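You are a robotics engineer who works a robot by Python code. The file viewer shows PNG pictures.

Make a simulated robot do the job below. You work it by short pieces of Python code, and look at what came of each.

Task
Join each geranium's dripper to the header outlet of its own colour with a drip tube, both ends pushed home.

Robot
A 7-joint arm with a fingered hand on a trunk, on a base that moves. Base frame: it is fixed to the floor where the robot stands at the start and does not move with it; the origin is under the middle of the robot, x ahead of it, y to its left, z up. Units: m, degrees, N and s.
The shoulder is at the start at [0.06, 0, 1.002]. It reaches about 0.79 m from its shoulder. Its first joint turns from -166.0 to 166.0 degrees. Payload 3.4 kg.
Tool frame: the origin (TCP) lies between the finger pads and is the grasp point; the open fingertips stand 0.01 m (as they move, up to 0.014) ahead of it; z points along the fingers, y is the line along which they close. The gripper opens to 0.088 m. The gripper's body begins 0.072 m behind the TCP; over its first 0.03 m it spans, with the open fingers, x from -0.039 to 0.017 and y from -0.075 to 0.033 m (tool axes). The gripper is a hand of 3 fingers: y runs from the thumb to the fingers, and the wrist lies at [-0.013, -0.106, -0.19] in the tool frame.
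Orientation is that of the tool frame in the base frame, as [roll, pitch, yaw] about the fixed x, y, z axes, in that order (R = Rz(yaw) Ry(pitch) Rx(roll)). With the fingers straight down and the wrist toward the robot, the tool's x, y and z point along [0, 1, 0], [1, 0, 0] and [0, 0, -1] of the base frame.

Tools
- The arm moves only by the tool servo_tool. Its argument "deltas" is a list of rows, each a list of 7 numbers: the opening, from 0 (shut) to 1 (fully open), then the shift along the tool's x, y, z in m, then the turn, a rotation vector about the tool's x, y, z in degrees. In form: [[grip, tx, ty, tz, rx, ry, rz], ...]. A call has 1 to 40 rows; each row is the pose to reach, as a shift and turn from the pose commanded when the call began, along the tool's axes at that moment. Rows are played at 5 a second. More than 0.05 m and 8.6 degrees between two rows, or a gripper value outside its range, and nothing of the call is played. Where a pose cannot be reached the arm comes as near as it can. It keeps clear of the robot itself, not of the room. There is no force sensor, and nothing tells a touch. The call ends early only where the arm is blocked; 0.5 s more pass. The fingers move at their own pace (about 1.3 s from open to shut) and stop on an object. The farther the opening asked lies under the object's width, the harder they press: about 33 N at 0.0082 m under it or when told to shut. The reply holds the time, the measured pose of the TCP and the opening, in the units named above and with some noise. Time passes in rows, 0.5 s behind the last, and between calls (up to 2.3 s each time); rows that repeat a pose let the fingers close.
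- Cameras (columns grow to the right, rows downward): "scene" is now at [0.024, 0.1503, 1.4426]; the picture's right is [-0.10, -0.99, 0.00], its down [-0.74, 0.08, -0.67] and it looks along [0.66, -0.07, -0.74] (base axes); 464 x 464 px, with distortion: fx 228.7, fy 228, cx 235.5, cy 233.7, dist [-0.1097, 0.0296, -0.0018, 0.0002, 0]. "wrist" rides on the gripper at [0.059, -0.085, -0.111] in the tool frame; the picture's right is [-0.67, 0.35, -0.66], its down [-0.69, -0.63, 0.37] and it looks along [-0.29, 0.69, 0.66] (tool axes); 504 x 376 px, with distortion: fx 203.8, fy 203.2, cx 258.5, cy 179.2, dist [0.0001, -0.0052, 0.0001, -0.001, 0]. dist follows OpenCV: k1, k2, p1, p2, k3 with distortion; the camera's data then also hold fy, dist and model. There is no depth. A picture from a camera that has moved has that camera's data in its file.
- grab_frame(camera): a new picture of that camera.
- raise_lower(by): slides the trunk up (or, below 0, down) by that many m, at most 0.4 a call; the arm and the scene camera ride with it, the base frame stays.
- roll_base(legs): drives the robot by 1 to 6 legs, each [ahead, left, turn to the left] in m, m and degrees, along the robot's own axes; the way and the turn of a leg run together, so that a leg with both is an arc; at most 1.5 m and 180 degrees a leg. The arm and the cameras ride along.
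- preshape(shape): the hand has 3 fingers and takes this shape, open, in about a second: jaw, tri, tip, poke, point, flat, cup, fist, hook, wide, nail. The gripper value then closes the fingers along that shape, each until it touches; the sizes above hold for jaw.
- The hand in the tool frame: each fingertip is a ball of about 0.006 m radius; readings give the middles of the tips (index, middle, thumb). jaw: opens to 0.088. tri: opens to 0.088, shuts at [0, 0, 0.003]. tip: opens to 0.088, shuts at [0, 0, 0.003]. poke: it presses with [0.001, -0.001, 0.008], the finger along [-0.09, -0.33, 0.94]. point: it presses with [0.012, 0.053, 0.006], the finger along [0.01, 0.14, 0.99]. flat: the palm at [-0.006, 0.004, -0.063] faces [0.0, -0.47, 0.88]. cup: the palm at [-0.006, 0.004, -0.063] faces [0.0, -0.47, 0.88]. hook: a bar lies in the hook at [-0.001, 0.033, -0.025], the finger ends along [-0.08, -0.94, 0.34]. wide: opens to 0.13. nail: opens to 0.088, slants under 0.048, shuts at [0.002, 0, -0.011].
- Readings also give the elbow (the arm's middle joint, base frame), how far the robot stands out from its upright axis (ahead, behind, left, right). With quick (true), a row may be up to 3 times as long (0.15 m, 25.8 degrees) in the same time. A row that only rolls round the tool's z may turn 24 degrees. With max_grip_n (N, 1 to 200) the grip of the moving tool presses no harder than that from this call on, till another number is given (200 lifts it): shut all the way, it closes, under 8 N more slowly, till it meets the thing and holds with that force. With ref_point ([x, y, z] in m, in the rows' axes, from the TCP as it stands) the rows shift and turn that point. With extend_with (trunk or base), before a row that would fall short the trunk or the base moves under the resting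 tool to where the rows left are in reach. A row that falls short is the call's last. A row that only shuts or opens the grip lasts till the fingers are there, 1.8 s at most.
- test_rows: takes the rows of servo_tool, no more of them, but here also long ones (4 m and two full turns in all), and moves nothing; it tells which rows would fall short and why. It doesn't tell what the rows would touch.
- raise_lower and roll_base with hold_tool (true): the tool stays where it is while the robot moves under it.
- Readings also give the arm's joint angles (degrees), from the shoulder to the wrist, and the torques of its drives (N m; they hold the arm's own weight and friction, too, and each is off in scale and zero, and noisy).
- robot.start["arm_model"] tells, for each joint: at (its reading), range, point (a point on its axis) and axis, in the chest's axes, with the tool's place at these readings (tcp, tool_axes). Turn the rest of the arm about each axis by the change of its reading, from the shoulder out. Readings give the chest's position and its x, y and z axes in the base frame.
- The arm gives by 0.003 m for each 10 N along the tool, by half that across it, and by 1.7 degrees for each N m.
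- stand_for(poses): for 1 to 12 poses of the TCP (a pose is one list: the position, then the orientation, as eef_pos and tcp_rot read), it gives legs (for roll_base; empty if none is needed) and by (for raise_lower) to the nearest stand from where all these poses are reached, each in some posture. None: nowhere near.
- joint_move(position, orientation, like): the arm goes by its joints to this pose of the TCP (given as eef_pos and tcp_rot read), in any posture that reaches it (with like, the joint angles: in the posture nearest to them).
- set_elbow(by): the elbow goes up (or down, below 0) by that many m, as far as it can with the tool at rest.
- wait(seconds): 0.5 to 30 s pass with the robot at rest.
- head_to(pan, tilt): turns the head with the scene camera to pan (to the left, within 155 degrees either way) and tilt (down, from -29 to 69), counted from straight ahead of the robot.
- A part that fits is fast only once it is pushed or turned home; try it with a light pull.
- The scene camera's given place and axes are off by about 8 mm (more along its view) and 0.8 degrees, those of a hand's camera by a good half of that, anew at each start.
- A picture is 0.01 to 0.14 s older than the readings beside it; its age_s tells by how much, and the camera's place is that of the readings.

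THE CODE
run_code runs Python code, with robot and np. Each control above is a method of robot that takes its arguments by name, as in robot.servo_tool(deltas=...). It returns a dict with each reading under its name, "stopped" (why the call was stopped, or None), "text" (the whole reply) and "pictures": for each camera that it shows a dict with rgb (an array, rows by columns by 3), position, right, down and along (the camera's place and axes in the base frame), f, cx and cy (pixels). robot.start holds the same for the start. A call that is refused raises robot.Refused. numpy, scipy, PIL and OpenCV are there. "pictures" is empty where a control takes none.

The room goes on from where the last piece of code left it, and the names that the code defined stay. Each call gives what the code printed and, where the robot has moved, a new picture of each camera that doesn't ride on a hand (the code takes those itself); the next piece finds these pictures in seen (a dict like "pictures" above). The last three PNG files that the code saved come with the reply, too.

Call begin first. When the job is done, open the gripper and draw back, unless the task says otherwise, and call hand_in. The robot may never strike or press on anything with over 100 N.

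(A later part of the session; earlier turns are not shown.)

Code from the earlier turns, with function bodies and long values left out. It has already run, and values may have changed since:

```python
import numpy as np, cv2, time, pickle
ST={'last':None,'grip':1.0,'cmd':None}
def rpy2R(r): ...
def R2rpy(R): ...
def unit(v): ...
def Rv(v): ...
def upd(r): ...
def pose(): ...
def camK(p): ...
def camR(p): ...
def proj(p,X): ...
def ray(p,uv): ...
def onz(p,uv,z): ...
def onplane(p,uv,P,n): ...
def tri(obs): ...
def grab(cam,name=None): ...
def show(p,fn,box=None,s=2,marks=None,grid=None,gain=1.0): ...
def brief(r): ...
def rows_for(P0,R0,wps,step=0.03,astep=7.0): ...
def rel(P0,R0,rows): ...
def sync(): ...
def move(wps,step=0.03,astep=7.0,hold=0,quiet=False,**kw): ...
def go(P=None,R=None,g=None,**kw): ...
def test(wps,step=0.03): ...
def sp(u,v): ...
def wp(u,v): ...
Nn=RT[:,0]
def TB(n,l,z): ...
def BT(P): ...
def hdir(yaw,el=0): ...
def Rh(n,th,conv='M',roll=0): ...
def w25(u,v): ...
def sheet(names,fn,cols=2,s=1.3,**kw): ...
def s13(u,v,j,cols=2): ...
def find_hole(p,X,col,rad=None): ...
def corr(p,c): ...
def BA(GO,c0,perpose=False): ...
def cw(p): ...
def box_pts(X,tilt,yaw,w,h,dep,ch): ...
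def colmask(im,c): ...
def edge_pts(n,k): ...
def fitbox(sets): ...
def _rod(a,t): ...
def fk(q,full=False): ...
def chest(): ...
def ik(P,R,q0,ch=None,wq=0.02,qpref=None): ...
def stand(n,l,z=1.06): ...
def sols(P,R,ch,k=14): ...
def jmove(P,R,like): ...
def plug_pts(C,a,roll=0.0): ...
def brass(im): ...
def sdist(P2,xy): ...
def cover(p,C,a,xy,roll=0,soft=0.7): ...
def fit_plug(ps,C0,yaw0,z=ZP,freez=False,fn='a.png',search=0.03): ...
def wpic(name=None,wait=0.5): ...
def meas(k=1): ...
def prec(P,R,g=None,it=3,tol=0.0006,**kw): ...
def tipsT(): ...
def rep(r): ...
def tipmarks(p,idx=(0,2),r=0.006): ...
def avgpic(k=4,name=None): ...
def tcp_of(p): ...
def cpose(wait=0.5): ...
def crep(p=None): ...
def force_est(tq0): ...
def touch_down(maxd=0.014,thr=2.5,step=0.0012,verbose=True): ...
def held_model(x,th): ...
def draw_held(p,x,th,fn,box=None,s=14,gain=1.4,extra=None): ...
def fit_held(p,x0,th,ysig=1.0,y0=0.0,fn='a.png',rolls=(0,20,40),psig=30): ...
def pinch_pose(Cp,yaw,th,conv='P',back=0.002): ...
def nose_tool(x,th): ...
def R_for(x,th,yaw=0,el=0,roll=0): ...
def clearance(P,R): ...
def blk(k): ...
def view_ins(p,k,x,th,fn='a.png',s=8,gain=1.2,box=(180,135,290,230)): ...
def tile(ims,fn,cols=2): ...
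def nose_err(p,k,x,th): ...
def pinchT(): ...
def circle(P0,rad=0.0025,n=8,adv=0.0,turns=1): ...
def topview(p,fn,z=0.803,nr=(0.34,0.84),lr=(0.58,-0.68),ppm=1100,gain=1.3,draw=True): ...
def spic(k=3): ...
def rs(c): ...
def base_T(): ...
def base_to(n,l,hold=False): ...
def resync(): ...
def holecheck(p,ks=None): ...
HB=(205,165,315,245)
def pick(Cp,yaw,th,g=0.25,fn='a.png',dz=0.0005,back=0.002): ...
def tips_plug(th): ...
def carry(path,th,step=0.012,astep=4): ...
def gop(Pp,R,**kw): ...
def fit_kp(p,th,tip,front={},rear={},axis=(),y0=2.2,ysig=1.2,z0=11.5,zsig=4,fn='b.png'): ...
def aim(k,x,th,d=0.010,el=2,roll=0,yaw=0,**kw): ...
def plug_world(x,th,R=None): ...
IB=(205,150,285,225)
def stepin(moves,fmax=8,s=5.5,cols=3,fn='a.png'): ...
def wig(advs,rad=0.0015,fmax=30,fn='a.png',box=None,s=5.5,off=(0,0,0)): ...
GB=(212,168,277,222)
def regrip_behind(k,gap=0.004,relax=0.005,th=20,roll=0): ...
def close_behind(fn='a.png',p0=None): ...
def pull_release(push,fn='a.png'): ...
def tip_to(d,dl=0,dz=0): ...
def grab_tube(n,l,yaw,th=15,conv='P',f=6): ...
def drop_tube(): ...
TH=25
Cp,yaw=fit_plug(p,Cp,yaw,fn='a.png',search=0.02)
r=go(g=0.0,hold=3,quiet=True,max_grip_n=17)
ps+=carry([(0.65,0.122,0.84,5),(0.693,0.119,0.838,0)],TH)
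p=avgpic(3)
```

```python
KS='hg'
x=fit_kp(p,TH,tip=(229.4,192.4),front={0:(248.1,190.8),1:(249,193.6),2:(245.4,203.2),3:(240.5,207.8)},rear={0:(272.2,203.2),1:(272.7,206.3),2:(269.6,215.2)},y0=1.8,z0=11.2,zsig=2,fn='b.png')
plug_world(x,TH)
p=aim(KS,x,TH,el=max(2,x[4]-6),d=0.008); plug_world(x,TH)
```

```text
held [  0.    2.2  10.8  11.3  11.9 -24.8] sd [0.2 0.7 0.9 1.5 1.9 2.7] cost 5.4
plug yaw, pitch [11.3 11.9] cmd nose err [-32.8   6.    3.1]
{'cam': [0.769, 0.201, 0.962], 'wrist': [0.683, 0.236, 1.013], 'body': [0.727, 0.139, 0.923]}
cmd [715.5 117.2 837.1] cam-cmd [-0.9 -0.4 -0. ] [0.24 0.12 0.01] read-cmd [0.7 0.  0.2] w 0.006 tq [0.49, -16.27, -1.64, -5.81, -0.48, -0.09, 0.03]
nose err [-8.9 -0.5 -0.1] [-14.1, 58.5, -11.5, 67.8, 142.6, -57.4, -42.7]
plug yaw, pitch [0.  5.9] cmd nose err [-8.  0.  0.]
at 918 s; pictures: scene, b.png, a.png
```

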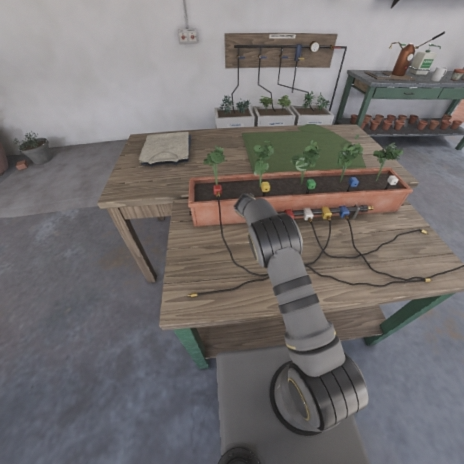

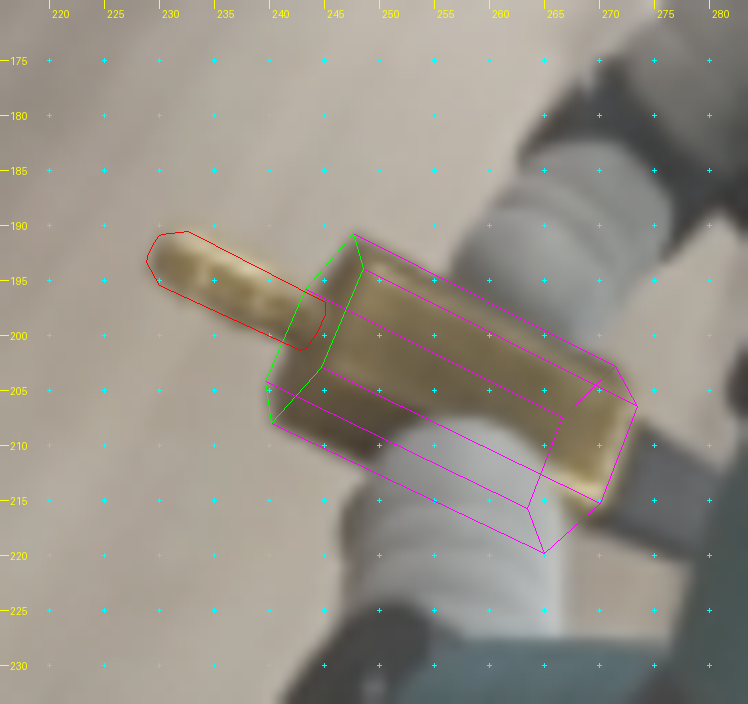

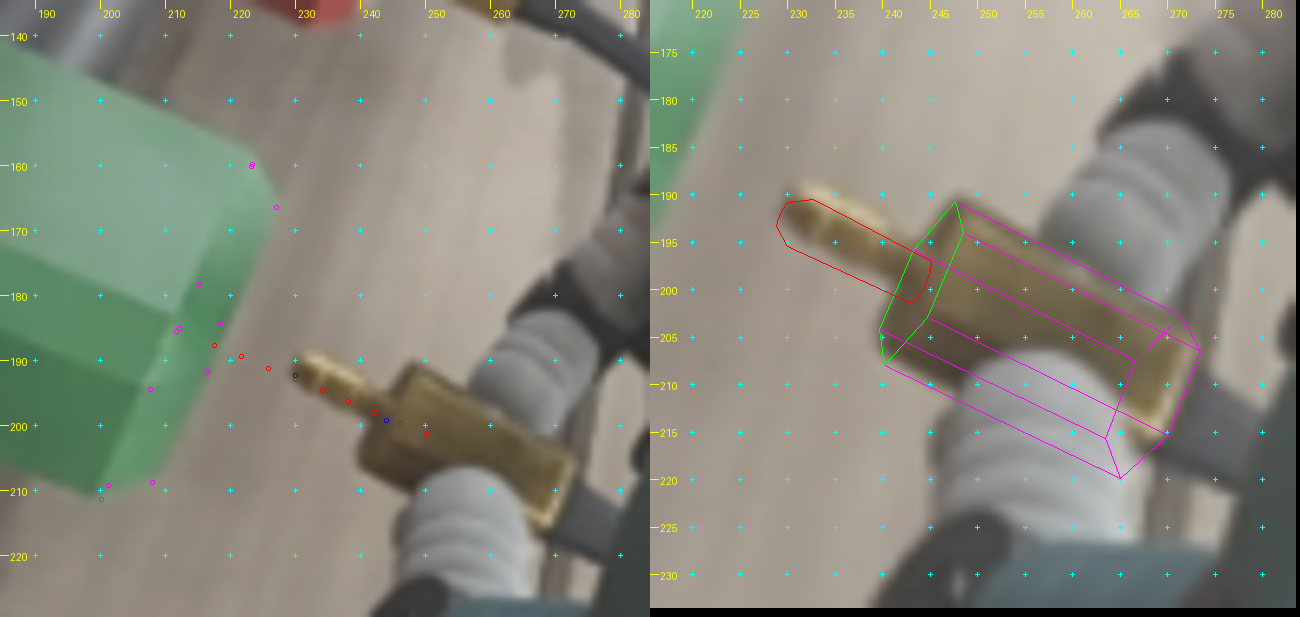

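```python
p=avgpic(3); tips_plug(TH); show(p,'c.png',box=(225,175,285,230),s=14,gain=1.5,grid=5)
```

```text
tips (nose,left,up) [[-1.2, -8.5, 10.8], [-2.5, 12.1, 11.7]] mid [-1.8  1.8 11.3]
at 918 s; pictures: c.png
```

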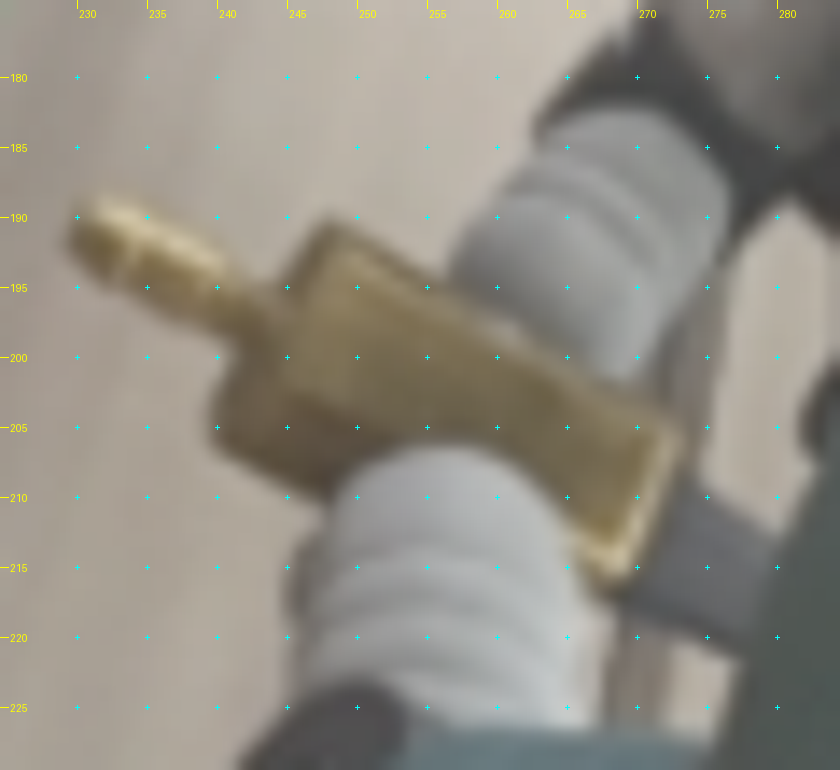

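```python
def PX(X,Y,box=(225,175),s=14): return (box[0]+X/s-0.5,box[1]+Y/s-0.5)
x=fit_kp(p,TH,tip=PX(68,222),front={0:PX(330,212),1:PX(345,253),2:PX(284,384),3:PX(213,446)},rear={0:PX(668,405),1:PX(675,445),2:PX(620,572)},y0=1.8,z0=11.2,zsig=2,fn='b.png')
plug_world(x,TH)
tip_to(6); p=wpic(); print(nose_err(p,KS,x,TH)); ST['tq0']=ST['last']['joint torques']
view_ins(p,KS,x,TH,'c.png',s=9,box=IB)
```

```text
held [  0.5   2.6  11.7   8.7  12.6 -25.3] sd [0.2 0.7 0.9 1.5 1.9 2.7] cost 5.3
plug yaw, pitch [-2.6  6.6] cmd nose err [-7.4 -0.7  1.1]
[-7.  -0.1 -0.8]
at 920 s; pictures: scene, b.png, c.png
```

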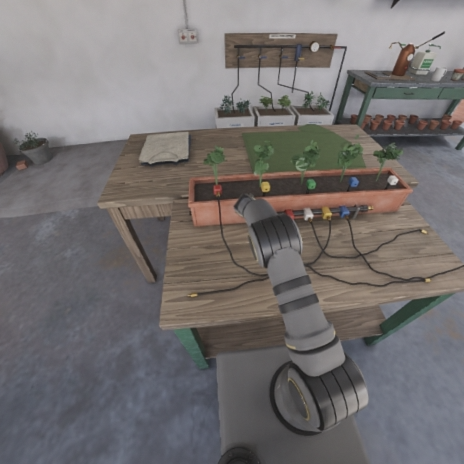

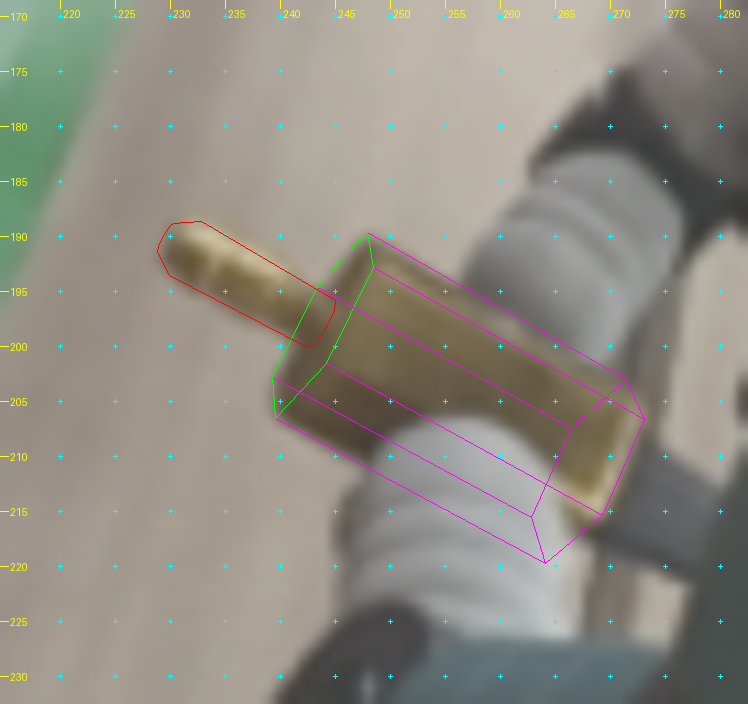

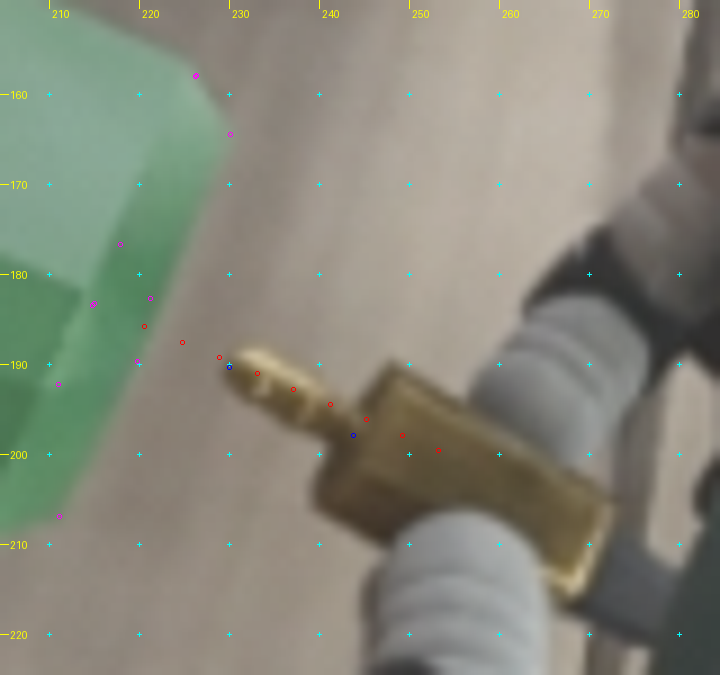

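```python
p=stepin([(4,0,0.3),(2,0,0),(2,0,0),(2,0,0.3),(2,0,0.3),(2,0,0.3)],fmax=8)
```

```text
(4, 0, 0.3) nose [-1.3 -0.1  0.2] F [ 0.1 -0.  -0.2] w 0.0057
(2, 0, 0) nose [-0.6 -1.4 -1.8] F [-0.5 -0.2 -0.6] w 0.0057
(2, 0, 0) nose [ 0.1  1.4 -0.3] F [-4.1  0.5 -0.8] w 0.0065
(2, 0, 0.3) nose [ 1.6 -0.  -1. ] F [-7.8  0.4 -1.1] w 0.0062
(2, 0, 0.3) nose [ 2.1 -0.7 -0.3] F [-11.2   0.7  -1.8] w 0.0062
at 930 s; pictures: scene, a.png
```

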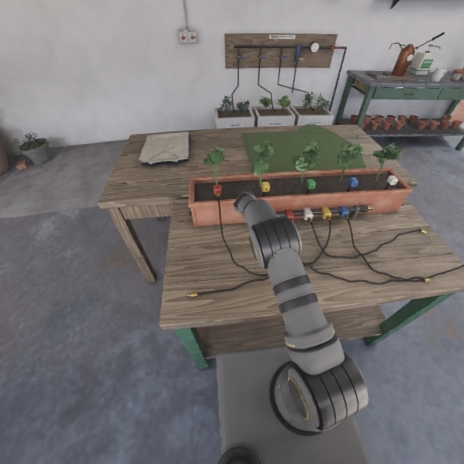

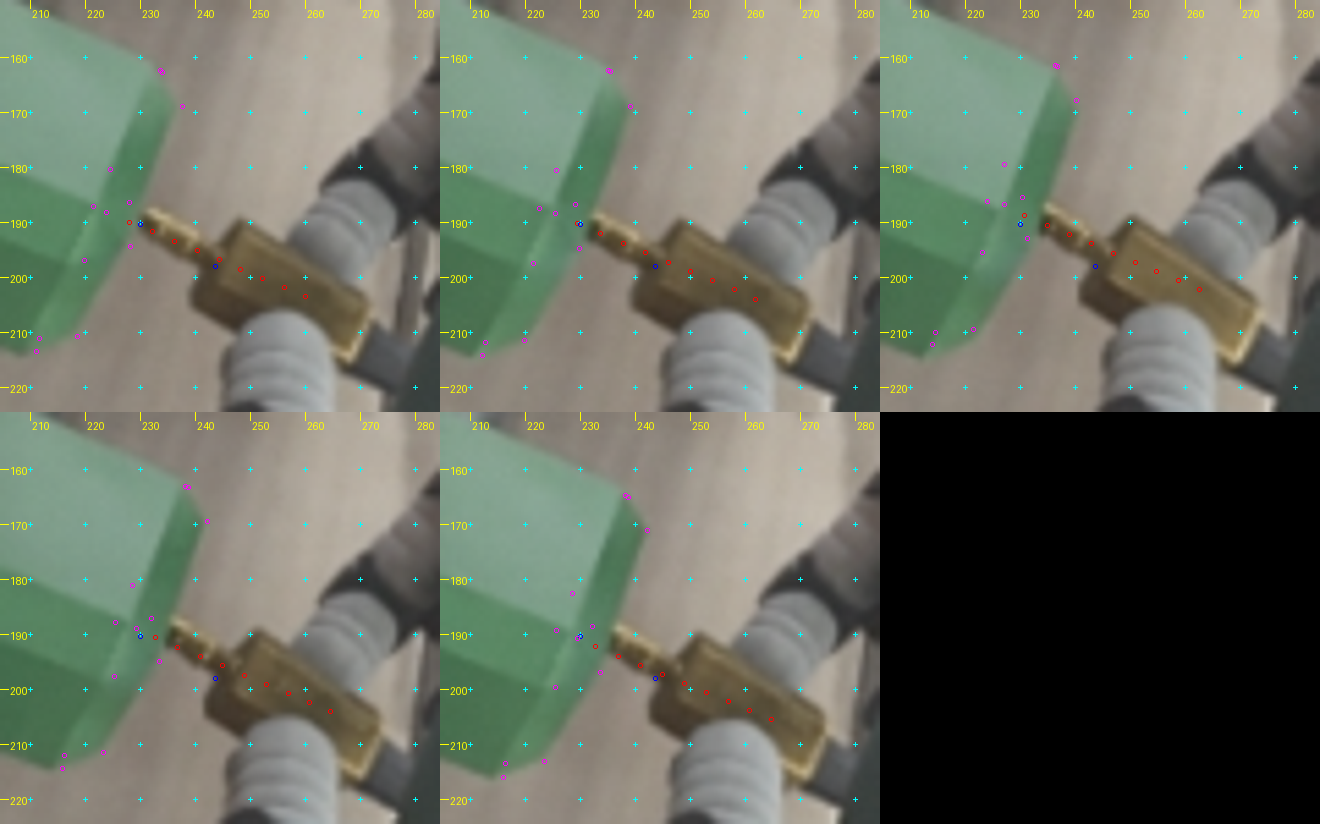

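```python
p=wig([0.0,0.001,0.0015],rad=0.0015,fmax=13)
```

```text
F [-10.6   0.1  -1.5] w 0.0061
F [-13.8   1.2  -3. ] w 0.0064
at 936 s; pictures: scene, a.png
```

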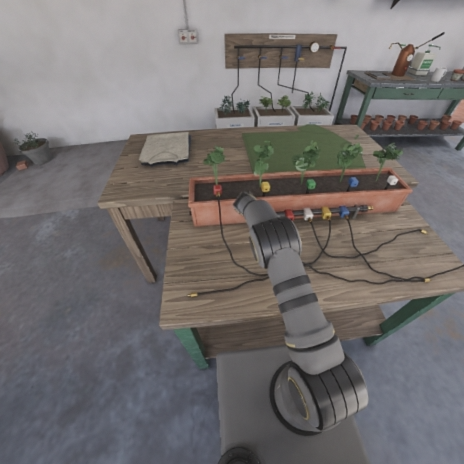

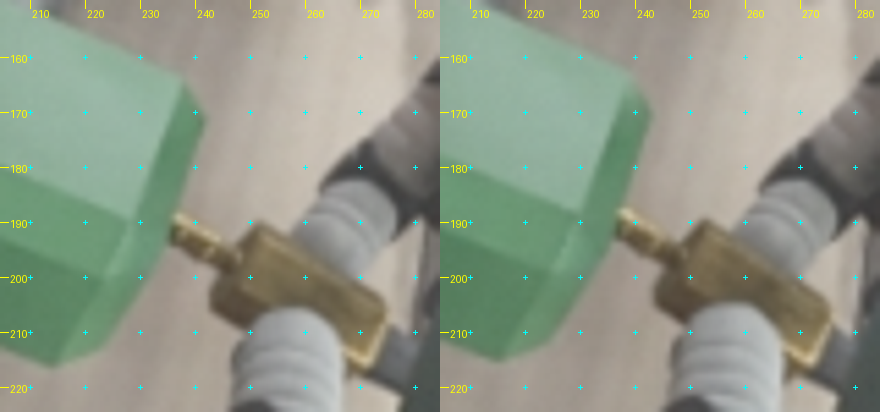

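```python
p1=avgpic(2); i1=view_ins(p1,KS,x,TH,None,s=9,box=(215,165,285,225))
go(ST['cmd'][0]-Nn*0.006,step=0.002,quiet=True); p2=wpic(); print(np.round(force_est(ST['tq0']),1)); i2=view_ins(p2,KS,x,TH,None,s=9,box=(215,165,285,225))
tile([i1,i2],'a.png')
go(ST['cmd'][0]-Nn*0.008,step=0.002,quiet=True); upd(robot.wait(seconds=0.5)); p=avgpic(3); tips_plug(TH); crep(p)
show(p,'c.png',box=(225,175,285,230),s=14,gain=1.5,grid=5); view_ins(p,KS,x,TH,'b.png',s=9,box=IB)
```

```text
[-1.5  0.1  0.5]
tips (nose,left,up) [[-1.8, -8.4, 10.3], [-3.3, 12.1, 11.9]] mid [-2.6  1.8 11.1]
cmd [716.  117.9 837. ] cam-cmd [ 1.  -0.6 -1.7] [0.16 0.05 0.12] read-cmd [ 1.3 -0.8 -0.5] w 0.0068 tq [0.8, -16.54, -1.35, -5.97, -0.48, -0.14, -0.02]
at 940 s; pictures: scene, a.png, c.png, b.png
```

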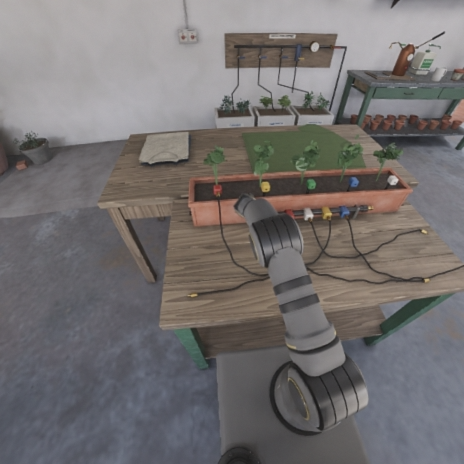

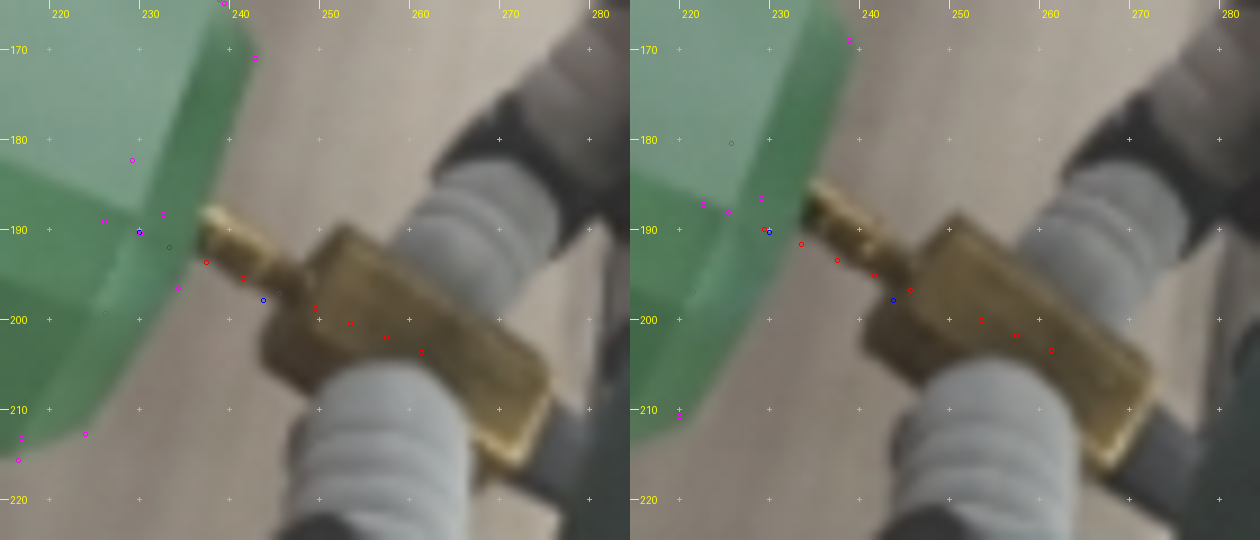

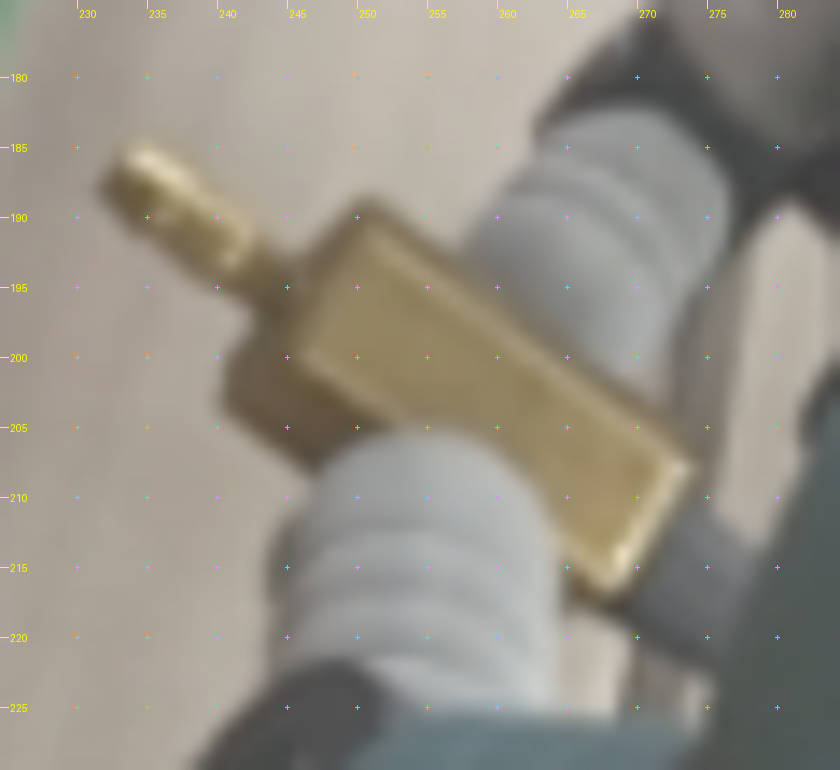

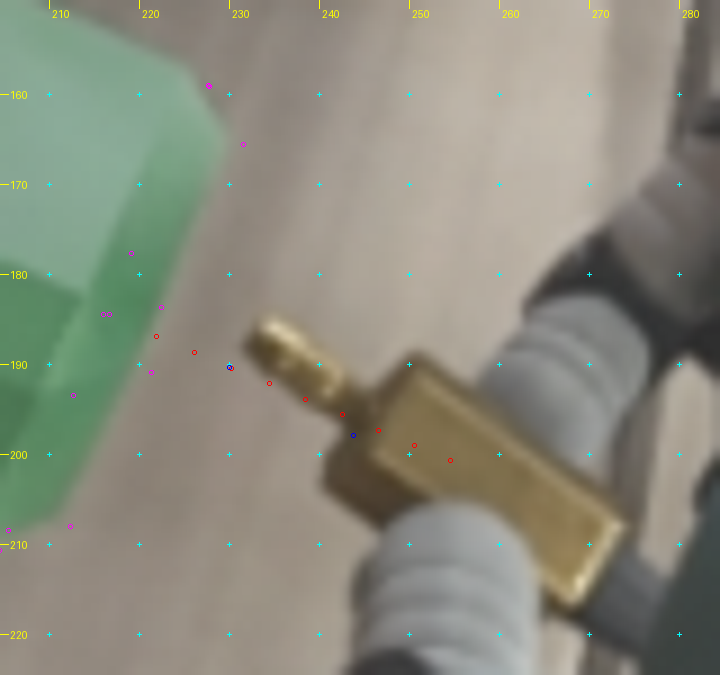

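```python
x=fit_kp(p,TH,tip=PX(106,163),front={0:PX(366,192),1:PX(372,232),2:PX(297,357),3:PX(222,402)},rear={0:PX(680,437),1:PX(693,465),2:PX(612,590)},y0=1.8,z0=11.2,zsig=2,fn='b.png')
plug_world(x,TH)
```

```text
held [  0.2   2.8  12.8   1.4  15.7 -24.8] sd [0.2 0.7 0.9 1.6 1.9 2.7] cost 7.4
plug yaw, pitch [-9.7  9.6] cmd nose err [-7.6 -2.3  3.2]
at 940 s; pictures: b.png
```

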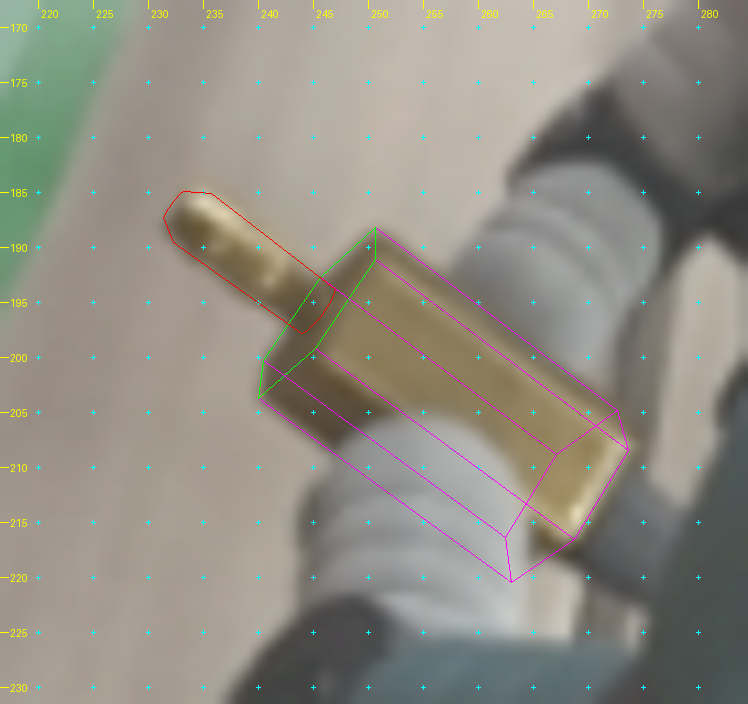

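```python
p=aim(KS,x,TH,el=8,d=0.007); plug_world(x,TH); tips_plug(TH)
show(p,'c.png',box=(225,175,285,230),s=14,gain=1.5,grid=5)
```

```text
{'cam': [0.757, 0.205, 0.959], 'wrist': [0.668, 0.224, 1.012], 'body': [0.726, 0.137, 0.921]}
cmd [716.3 116.4 834.4] cam-cmd [ 1.  -0.2 -1.1] [-0.06 -0.16 -0.02] read-cmd [ 0.  -0.9 -1.4] w 0.0064 tq [0.56, -15.66, -1.39, -5.8, -0.42, -0.1, 0.03]
nose err [-6.  -0.2 -1. ] [-12.6, 55.2, -9.8, 74.1, 137.3, -49.8, -47.1]
plug yaw, pitch [0. 8.] cmd nose err [-7.  0.  0.]
tips (nose,left,up) [[-1.8, -8.4, 10.3], [-3.0, 12.1, 11.3]] mid [-2.4  1.8 10.8]
at 943 s; pictures: scene, a.png, c.png
```

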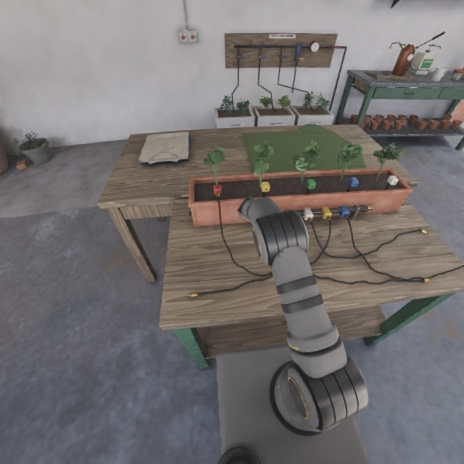

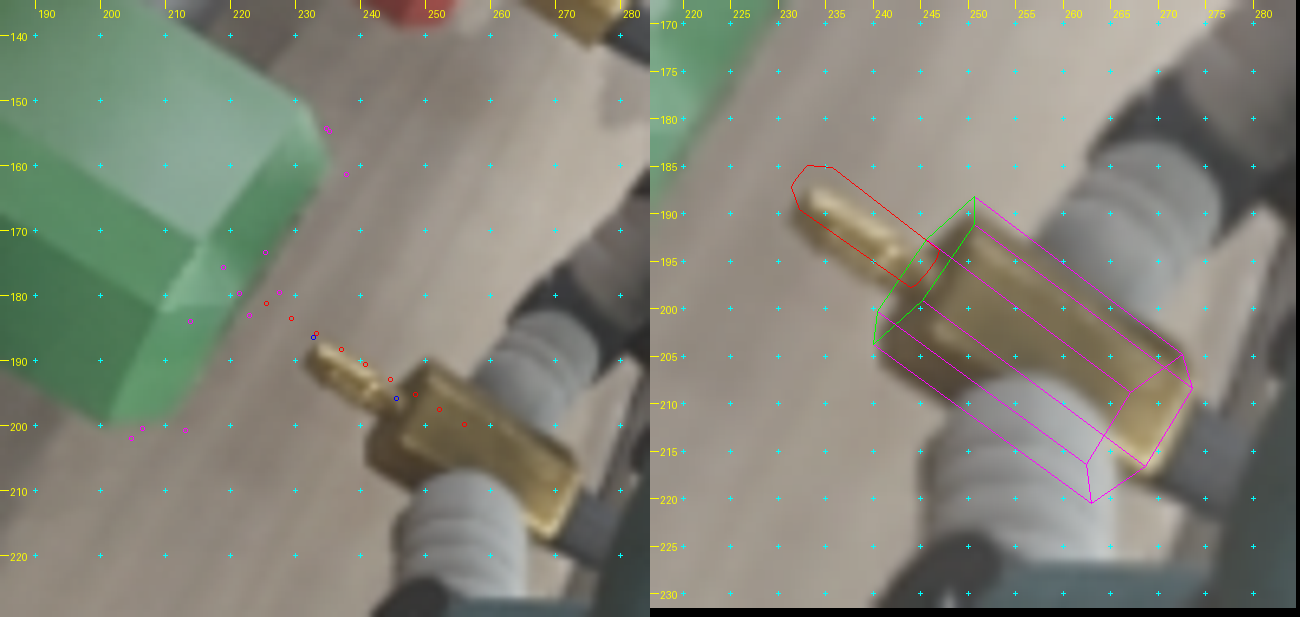

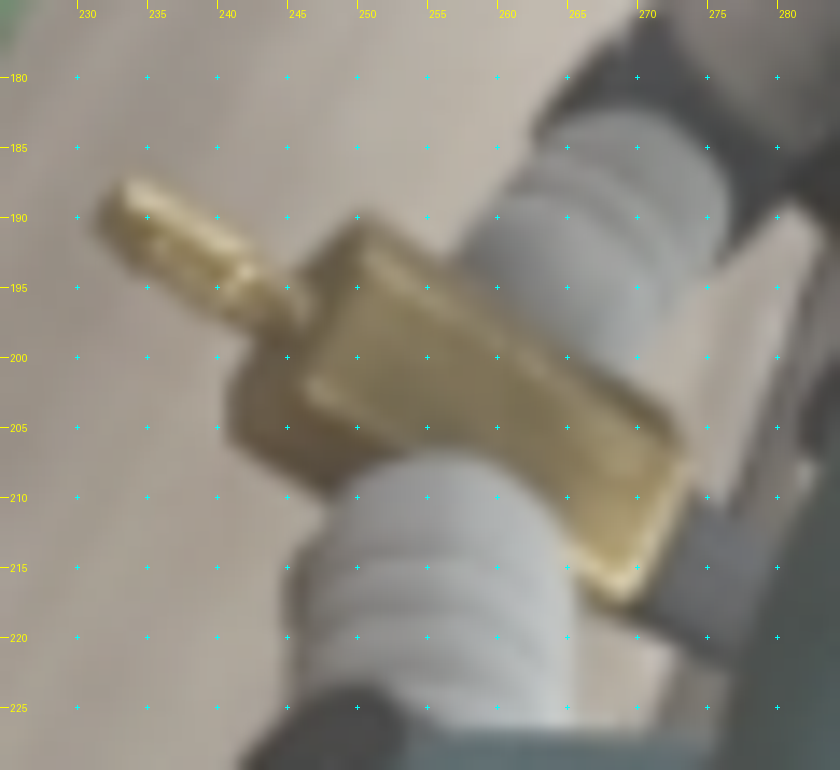

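```python
x=fit_kp(p,TH,tip=PX(102,200),front={0:PX(366,207),1:PX(368,250),2:PX(307,392),3:PX(230,437)},rear={0:PX(668,405),1:PX(690,455),2:PX(628,600)},y0=1.8,z0=11.2,zsig=2,fn='b.png')
plug_world(x,TH)
tip_to(4); upd(robot.wait(seconds=0.5)); p=avgpic(3); print(nose_err(p,KS,x,TH)); ST['tq0']=ST['last']['joint torques']
view_ins(p,KS,x,TH,'c.png',s=11,box=(205,160,280,225))
```

```text
held [ -0.    2.5  12.3   9.5  18.4 -29.9] sd [0.2 0.7 1.  1.5 1.7 2.8] cost 6.4
plug yaw, pitch [ 7.8 10.8] cmd nose err [-7.6  2.4  0.4]
[-4.6 -1.1 -1. ]
at 945 s; pictures: scene, b.png, c.png
```

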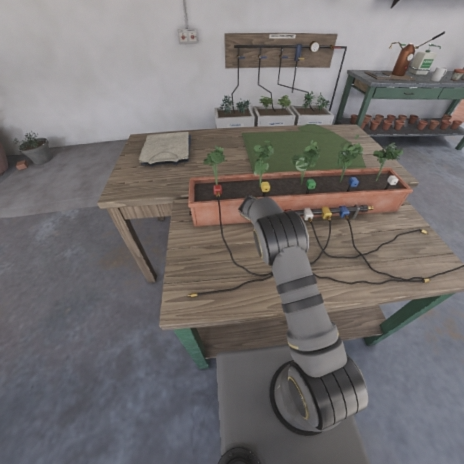

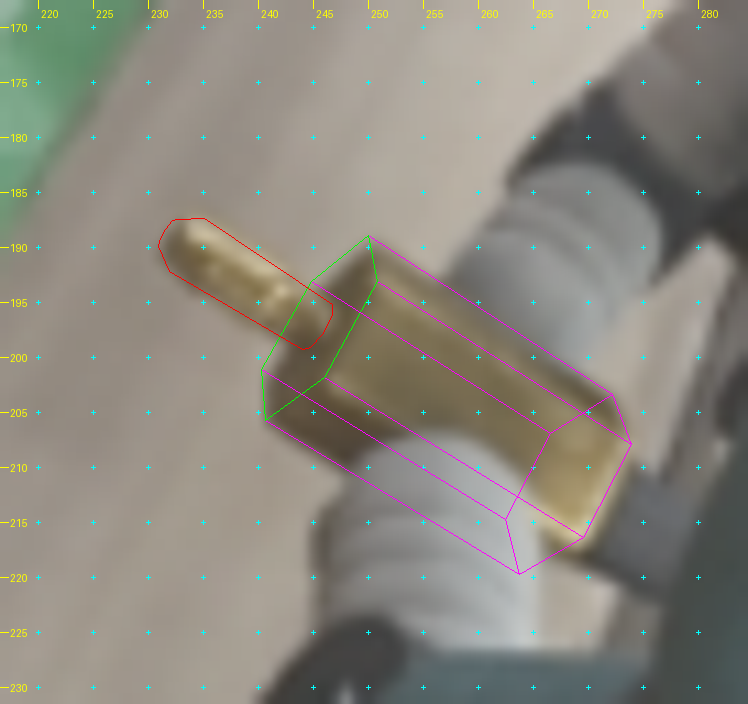

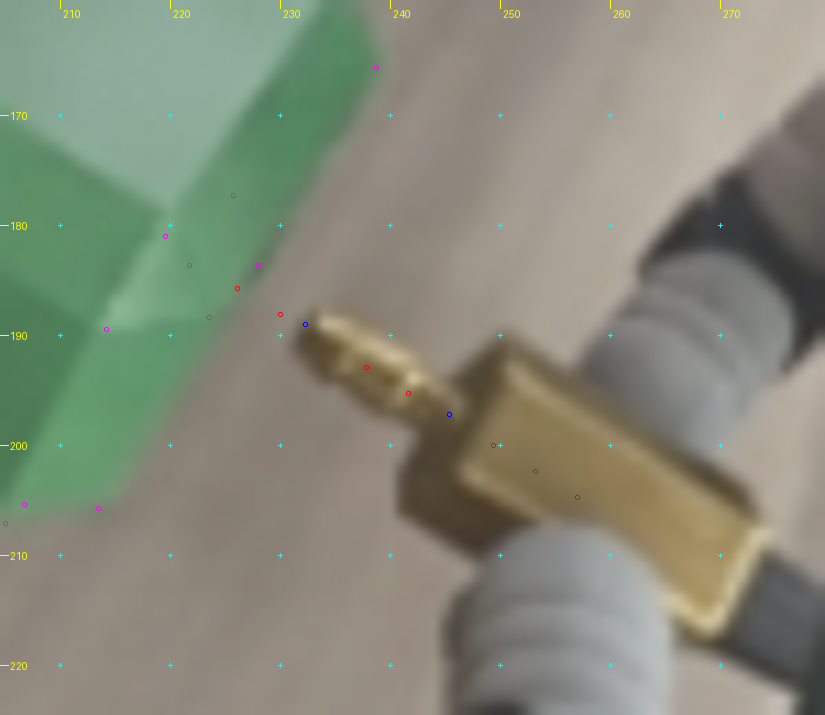

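```python
p=stepin([(3,0,0.3),(1.5,0,0),(1.5,0,0),(1.5,0.2,0.3),(1.5,0.2,0.3),(1.5,0.3,0.4)],fmax=4.5)
```

```text
(3, 0, 0.3) nose [-2.  -0.5  0.1] F [-0.1 -0.1 -0.3] w 0.0065
(1.5, 0, 0) nose [-0.4  1.  -1.2] F [ 0.2 -0.1 -0.5] w 0.0065
(1.5, 0, 0) nose [ 0.1 -0.7 -1.3] F [-1.2 -0.1 -0.7] w 0.0065
(1.5, 0.2, 0.3) nose [ 2.2  0.7 -0.1] F [-0.1  0.3 -0.3] w 0.006
(1.5, 0.2, 0.3) nose [ 2.9  0.5 -0.1] F [-2.7  0.1 -0.2] w 0.006
(1.5, 0.3, 0.4) nose [ 3.3 -0.7 -0.5] F [-5.2  0.1 -2. ] w 0.006
at 952 s; pictures: scene, a.png
```

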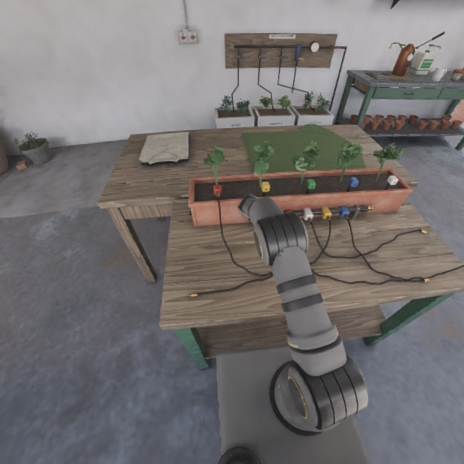

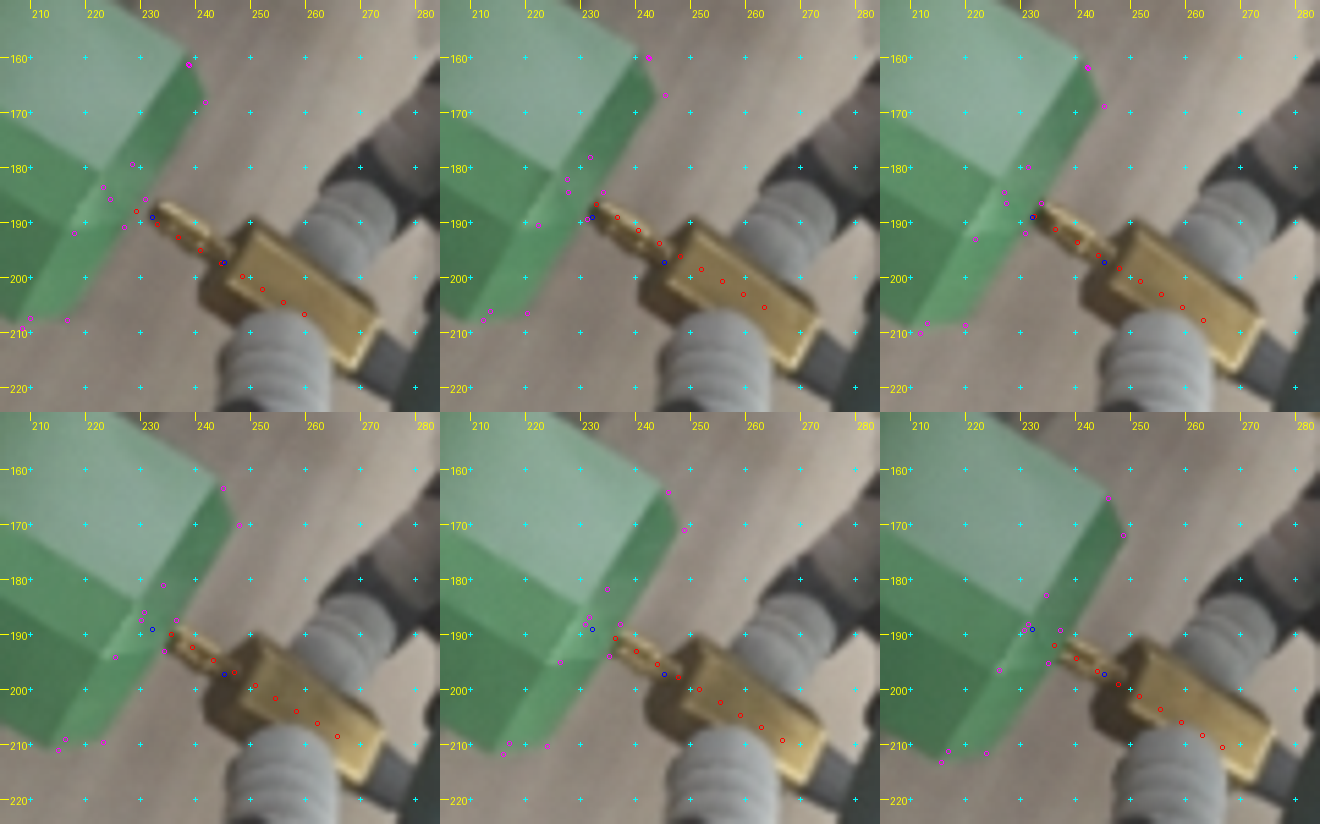

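```python
p=stepin([(1,0.8,1),(1,0.5,0.8)],fmax=9,fn='b.png')
p=wig([0.001,0.0015,0.002],rad=0.0015,fmax=12)
```

```text
(1, 0.8, 1) nose [ 3.7 -0.7 -0. ] F [-6.9 -0.  -2.5] w 0.006
(1, 0.5, 0.8) nose [4.6 1.  0.3] F [-8.5 -0.6 -3.3] w 0.006
F [-10.6   1.4  -1.7] w 0.0053
F [-14.    1.8  -4. ] w 0.0059
at 959 s; pictures: scene, b.png, a.png
```

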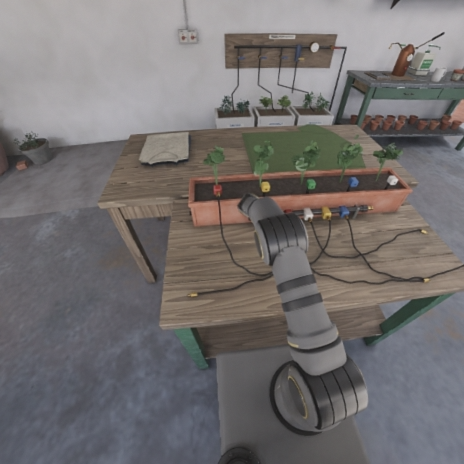

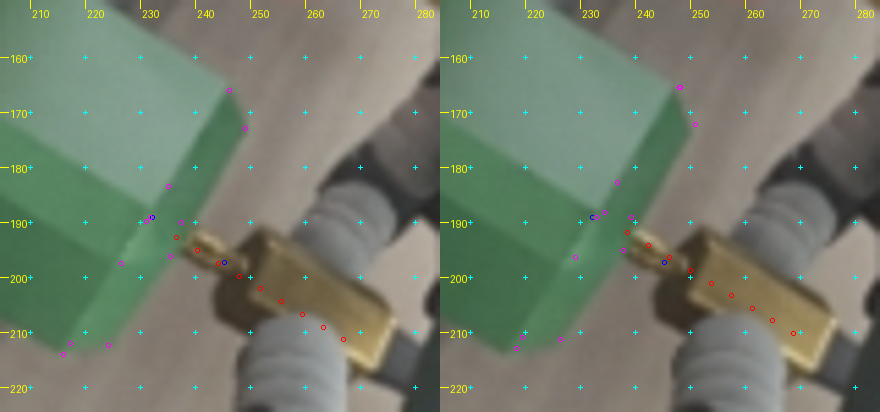

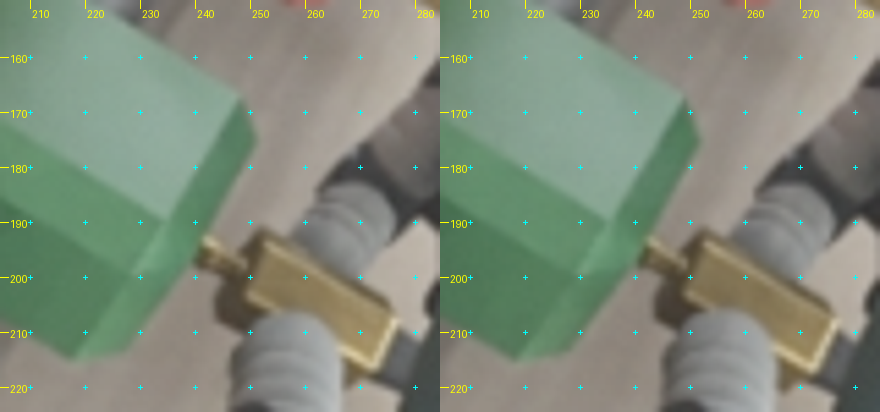

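```python
p=wig([0.0,0.0005],rad=0.0022,fmax=15,off=(0,0.0003,-0.001),box=GB,s=6.5)
```

```text
F [-13.5   1.5  -1.7] w 0.0071
F [-13.9   1.2  -2.3] w 0.0064
at 968 s; pictures: scene, a.png
```

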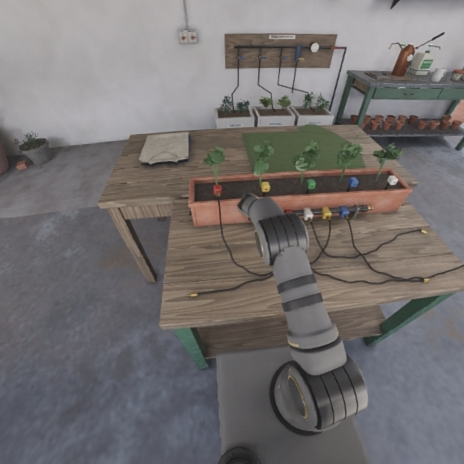

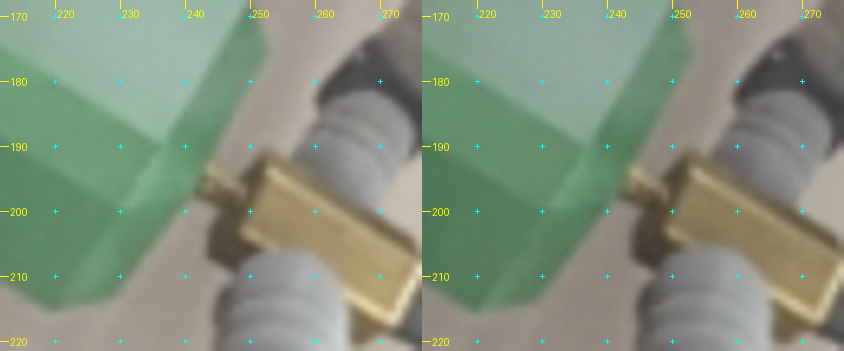

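```python
p=wig([0.0008],rad=0.002,fmax=15,box=GB,s=6.5,fn='b.png')
p=regrip_behind(KS,gap=0.0045,relax=0.006); show(p,'c.png',box=GB,s=9,gain=1.4,grid=10)
```

```text
F [-14.6   1.6  -1.7] w 0.0064
relaxed [-1.   0.  -0.3]
[0.7137 0.1155 0.8472]
at 978 s; pictures: scene, b.png, c.png
```

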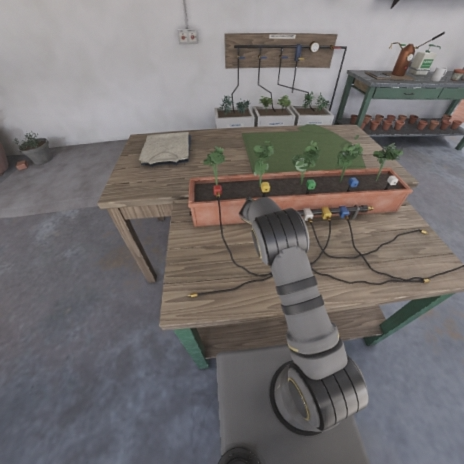

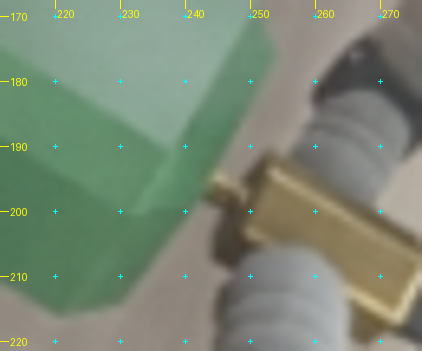

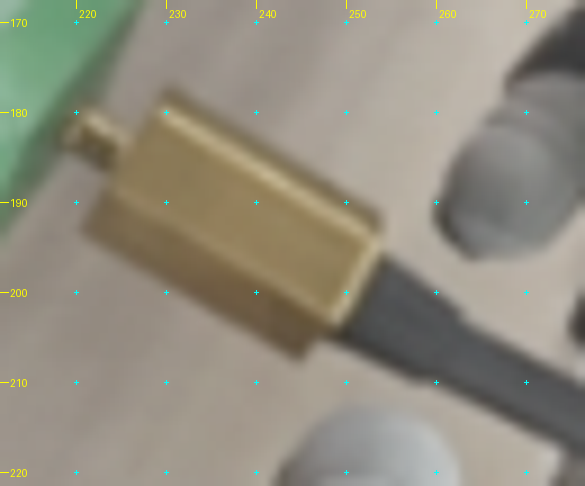

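```python
close_behind(fn='b.png',p0=p)
p=wig([0.002,0.003,0.002],rad=0.0028,fmax=21,box=GB,s=6.5)
```

```text
[-0.4 -0.7 -0.3] 0.0026
[-11.7  -1.2  -1.9] 0.0027
F [-13.3  -1.   -2.4] w 0.003
F [-16.6  -1.5  -2.7] w 0.0027
F [-13.7  -1.   -3. ] w 0.0029
at 996 s; pictures: scene, b.png, a.png
```

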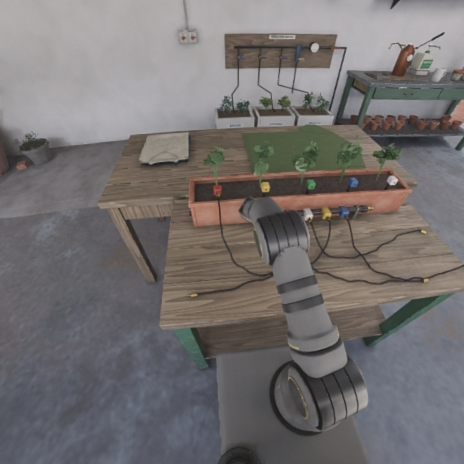

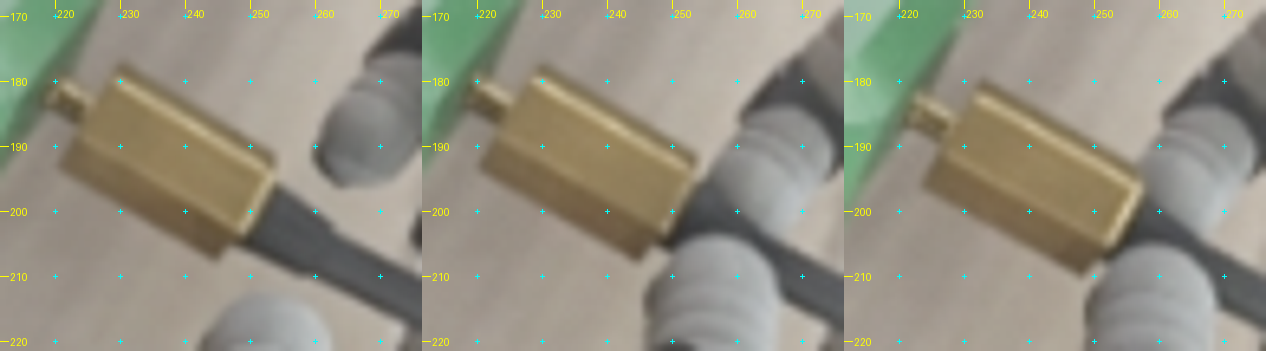

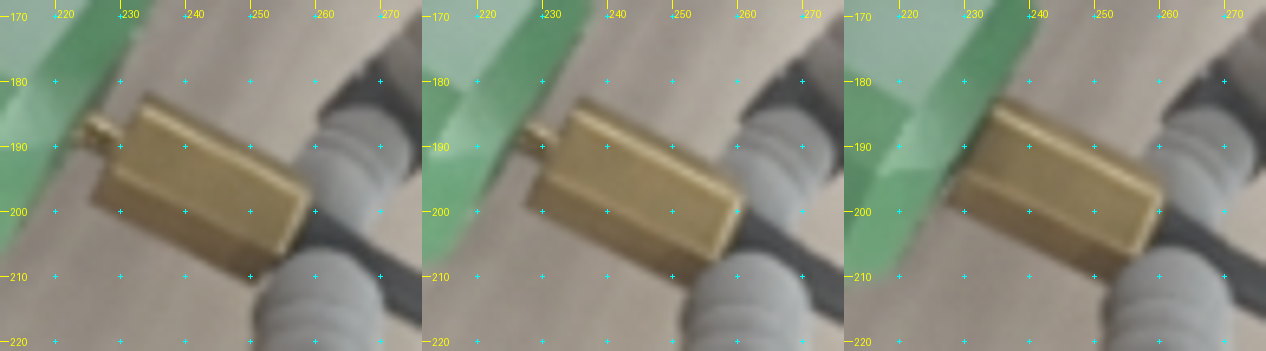

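```python
p=wig([0.002,0.0015,0.0015],rad=0.002,fmax=22,box=GB,s=6.5,fn='b.png')
p=pull_release(0)
```

```text
F [-19.5  -0.4  -3. ] w 0.0033
F [-22.9  -0.2  -2.7] w 0.0033
neutral [-3.9 -0.7 -0.8]
pull [ 3.3 -1.  -1. ]
at 1010 s; pictures: scene, b.png, a.png
```

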